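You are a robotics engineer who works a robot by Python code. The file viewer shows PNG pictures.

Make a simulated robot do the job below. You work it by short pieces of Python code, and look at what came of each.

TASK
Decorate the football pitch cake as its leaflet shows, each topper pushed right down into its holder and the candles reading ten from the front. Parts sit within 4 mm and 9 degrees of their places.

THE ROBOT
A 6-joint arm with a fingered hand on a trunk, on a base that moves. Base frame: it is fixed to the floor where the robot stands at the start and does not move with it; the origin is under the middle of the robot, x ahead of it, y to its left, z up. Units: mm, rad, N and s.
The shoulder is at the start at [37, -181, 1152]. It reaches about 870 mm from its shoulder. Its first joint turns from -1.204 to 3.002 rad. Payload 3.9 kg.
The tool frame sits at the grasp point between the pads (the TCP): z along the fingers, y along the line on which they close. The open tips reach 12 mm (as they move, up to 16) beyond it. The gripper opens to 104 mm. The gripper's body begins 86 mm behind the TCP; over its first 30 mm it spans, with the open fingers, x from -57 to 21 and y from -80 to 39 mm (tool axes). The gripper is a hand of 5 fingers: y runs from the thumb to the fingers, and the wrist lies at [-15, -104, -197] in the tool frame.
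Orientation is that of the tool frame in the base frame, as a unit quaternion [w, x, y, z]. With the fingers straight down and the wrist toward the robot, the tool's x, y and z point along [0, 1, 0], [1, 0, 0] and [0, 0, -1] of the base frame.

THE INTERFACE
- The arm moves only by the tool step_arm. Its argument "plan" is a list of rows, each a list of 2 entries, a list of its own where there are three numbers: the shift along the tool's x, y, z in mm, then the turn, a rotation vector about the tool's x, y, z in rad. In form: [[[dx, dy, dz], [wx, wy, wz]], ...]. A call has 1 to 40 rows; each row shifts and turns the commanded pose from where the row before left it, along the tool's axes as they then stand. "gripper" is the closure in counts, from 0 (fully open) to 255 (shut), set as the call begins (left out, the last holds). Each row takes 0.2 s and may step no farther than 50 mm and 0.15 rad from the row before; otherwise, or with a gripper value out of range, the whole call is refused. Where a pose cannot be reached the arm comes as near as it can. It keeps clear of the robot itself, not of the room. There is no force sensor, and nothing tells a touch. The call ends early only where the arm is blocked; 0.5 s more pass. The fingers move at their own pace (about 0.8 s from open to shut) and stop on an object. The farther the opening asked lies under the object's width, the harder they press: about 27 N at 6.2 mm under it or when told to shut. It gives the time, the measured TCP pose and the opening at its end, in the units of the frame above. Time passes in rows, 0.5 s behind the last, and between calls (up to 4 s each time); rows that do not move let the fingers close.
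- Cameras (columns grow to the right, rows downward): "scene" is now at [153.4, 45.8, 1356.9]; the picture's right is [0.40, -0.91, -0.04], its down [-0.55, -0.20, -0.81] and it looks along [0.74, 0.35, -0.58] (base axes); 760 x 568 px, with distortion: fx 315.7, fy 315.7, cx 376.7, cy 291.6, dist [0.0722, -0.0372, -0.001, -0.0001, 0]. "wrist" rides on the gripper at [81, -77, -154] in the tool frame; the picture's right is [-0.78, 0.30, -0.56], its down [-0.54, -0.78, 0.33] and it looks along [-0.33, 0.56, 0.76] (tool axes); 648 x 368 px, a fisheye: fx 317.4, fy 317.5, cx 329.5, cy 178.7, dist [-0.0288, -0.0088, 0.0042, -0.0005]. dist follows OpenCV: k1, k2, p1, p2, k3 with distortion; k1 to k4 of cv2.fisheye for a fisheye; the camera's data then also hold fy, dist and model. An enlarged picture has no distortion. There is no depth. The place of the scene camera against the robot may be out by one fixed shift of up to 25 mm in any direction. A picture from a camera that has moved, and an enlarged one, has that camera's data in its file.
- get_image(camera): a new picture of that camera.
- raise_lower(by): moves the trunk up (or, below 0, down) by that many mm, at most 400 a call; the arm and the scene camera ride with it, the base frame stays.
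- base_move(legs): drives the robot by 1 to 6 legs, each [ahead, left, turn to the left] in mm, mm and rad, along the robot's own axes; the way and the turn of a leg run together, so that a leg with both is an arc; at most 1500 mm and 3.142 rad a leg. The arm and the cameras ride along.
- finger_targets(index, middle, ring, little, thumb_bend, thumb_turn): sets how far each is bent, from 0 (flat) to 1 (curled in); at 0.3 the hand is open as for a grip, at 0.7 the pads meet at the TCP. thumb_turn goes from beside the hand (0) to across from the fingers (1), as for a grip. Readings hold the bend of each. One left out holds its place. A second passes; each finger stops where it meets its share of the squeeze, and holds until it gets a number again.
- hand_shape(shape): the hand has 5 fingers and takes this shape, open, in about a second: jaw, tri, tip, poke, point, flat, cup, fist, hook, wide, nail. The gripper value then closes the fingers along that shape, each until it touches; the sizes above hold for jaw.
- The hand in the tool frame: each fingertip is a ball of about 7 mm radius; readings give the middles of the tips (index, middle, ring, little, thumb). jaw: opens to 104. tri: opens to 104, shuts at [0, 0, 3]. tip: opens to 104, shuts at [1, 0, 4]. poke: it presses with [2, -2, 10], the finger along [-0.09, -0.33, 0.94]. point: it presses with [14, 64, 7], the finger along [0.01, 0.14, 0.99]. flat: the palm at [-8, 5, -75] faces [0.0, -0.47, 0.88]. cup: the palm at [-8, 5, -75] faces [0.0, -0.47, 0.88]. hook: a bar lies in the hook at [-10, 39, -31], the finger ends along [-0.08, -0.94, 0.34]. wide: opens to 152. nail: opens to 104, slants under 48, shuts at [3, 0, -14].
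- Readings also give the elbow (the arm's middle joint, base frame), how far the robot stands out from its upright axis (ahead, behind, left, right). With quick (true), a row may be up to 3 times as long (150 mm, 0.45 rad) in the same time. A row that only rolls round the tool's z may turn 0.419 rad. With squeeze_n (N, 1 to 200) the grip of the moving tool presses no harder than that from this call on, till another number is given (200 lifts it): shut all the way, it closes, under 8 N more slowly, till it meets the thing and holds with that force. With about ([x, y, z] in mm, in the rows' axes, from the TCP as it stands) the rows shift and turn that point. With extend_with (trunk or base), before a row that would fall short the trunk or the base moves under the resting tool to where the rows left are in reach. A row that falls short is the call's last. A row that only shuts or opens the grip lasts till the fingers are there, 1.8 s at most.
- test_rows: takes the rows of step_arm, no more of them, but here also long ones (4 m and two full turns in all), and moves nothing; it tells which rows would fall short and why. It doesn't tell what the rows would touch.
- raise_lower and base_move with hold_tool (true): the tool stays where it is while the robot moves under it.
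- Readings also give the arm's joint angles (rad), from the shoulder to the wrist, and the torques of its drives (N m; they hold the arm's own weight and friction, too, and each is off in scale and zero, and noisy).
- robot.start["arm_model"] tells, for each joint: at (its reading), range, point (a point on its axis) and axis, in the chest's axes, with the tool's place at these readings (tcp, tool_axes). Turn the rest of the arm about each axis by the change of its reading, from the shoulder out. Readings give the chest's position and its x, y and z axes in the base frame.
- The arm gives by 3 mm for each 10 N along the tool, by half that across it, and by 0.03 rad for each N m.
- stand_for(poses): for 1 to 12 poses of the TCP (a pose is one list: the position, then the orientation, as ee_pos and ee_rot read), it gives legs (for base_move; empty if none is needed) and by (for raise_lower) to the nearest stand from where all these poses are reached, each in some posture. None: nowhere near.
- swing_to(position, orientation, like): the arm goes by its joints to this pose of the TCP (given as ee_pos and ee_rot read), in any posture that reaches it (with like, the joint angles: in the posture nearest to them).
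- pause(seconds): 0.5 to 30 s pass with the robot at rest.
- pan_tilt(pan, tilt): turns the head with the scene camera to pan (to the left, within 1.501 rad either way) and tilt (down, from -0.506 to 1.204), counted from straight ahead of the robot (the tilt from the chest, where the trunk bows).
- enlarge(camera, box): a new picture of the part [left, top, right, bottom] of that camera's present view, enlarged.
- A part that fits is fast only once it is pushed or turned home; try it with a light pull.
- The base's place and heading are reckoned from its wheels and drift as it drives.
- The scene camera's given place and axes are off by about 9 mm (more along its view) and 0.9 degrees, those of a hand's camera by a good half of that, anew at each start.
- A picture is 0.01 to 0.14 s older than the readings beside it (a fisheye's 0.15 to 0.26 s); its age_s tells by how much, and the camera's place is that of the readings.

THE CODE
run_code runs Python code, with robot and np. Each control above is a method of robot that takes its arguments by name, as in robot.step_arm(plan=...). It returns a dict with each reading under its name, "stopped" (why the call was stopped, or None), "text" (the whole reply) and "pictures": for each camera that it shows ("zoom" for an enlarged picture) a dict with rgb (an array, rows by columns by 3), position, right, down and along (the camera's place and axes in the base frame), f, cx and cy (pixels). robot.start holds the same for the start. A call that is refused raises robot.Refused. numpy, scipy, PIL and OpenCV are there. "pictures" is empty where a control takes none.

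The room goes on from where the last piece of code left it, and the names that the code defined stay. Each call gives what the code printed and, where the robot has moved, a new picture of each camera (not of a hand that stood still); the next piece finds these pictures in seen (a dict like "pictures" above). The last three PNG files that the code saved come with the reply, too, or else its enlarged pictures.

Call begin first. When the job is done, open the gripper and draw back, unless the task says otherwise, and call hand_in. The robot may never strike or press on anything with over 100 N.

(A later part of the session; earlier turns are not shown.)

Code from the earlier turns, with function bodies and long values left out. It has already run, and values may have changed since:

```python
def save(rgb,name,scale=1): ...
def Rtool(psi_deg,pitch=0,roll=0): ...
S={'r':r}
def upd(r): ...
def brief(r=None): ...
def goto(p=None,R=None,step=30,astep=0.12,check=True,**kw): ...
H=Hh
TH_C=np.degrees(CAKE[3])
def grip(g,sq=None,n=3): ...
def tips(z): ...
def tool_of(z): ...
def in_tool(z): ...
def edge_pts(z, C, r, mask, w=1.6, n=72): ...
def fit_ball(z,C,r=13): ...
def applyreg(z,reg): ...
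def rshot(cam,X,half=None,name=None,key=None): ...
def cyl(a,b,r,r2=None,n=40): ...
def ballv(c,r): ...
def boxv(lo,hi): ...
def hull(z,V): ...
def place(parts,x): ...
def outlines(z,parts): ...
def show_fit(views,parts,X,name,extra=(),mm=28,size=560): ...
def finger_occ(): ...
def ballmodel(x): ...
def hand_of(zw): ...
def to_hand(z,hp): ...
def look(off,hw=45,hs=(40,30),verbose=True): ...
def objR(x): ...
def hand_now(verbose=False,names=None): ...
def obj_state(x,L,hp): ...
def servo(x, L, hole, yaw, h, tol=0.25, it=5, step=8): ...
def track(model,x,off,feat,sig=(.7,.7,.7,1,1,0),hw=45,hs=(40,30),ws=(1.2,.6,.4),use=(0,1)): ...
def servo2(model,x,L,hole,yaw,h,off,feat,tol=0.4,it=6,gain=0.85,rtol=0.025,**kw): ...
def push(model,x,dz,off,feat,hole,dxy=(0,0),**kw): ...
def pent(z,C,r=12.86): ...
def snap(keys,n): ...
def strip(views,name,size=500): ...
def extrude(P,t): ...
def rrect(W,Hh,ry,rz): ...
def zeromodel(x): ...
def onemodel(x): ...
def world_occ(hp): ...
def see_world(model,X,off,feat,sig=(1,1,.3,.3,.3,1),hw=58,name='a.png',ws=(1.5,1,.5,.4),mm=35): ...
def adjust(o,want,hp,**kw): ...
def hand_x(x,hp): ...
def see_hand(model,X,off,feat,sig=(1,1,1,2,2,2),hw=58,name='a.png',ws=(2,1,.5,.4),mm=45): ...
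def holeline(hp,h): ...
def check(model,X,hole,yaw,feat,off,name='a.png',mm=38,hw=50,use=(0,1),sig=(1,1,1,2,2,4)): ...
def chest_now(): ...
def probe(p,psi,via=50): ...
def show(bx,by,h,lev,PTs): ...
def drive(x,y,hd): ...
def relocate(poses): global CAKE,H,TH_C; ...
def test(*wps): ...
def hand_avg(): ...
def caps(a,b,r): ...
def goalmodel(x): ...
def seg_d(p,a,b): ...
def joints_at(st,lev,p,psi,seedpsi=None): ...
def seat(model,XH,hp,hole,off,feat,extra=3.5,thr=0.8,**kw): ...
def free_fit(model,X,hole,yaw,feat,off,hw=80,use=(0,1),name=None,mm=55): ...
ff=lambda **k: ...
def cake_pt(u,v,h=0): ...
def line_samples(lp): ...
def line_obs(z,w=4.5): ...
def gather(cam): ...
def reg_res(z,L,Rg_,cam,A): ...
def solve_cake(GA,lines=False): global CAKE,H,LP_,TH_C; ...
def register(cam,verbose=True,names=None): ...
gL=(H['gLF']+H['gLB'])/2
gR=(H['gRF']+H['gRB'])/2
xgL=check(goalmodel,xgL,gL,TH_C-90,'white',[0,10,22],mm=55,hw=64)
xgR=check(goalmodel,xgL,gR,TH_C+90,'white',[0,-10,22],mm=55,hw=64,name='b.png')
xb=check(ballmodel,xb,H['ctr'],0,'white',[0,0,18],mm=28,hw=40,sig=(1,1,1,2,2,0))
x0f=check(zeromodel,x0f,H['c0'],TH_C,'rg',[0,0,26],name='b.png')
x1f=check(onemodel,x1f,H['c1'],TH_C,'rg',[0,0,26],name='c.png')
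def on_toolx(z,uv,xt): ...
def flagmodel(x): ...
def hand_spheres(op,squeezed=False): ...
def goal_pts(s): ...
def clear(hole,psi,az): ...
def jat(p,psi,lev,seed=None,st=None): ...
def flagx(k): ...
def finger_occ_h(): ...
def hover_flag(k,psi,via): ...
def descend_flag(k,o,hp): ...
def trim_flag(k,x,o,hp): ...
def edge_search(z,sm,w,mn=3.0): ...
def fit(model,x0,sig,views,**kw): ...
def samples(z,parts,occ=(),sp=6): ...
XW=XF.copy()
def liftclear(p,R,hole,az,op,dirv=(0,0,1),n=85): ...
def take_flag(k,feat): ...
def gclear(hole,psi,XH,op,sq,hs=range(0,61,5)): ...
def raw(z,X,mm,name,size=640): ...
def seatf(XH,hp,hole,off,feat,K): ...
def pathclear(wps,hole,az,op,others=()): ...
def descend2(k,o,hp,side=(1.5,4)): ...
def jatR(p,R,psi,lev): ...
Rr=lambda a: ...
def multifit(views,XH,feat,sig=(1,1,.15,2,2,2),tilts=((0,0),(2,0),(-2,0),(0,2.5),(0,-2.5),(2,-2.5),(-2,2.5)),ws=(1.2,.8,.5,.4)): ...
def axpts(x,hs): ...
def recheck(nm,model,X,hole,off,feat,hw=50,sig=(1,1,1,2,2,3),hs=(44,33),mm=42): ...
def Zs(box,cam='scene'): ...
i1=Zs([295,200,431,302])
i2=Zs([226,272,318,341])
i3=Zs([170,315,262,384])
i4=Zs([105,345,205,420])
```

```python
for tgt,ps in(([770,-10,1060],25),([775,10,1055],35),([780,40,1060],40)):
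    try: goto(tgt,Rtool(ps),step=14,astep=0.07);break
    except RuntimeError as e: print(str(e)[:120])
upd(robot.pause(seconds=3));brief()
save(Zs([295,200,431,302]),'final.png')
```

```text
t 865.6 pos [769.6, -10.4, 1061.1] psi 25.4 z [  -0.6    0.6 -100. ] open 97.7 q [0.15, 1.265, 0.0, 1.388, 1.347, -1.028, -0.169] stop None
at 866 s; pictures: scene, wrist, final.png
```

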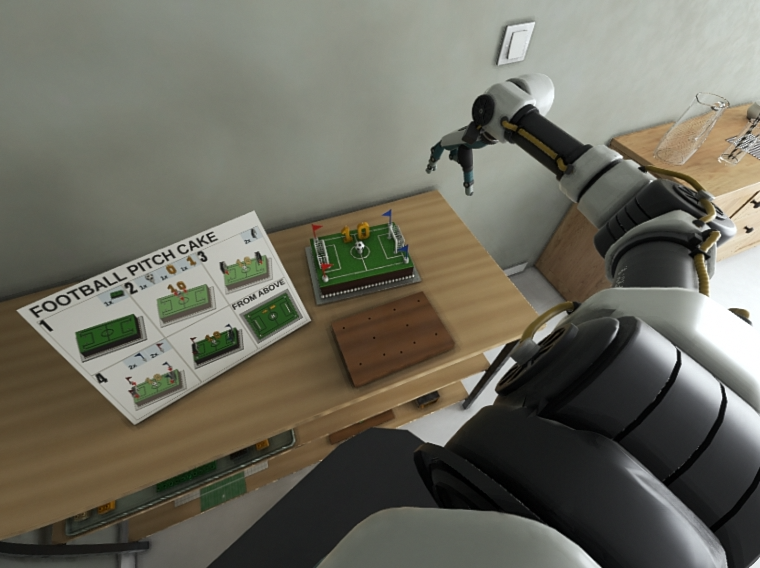

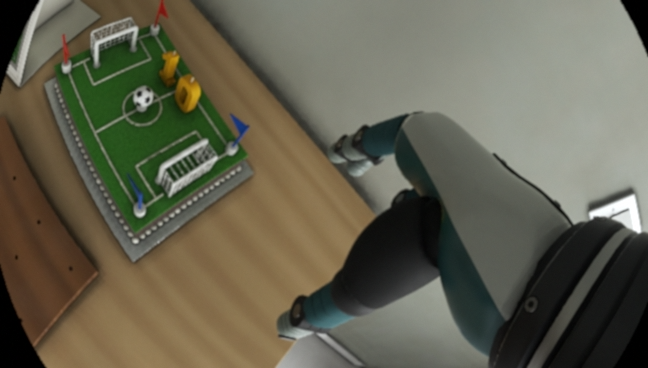

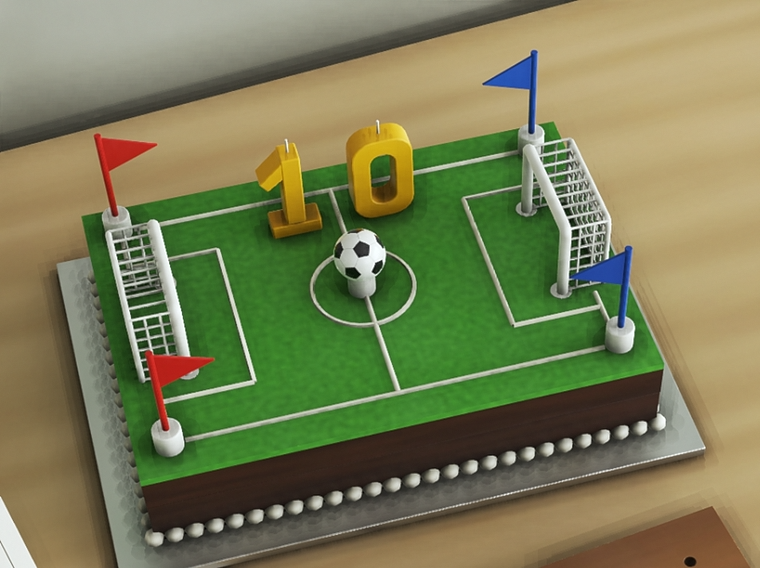

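Request:
hand_in()

```text
Handed in.
```

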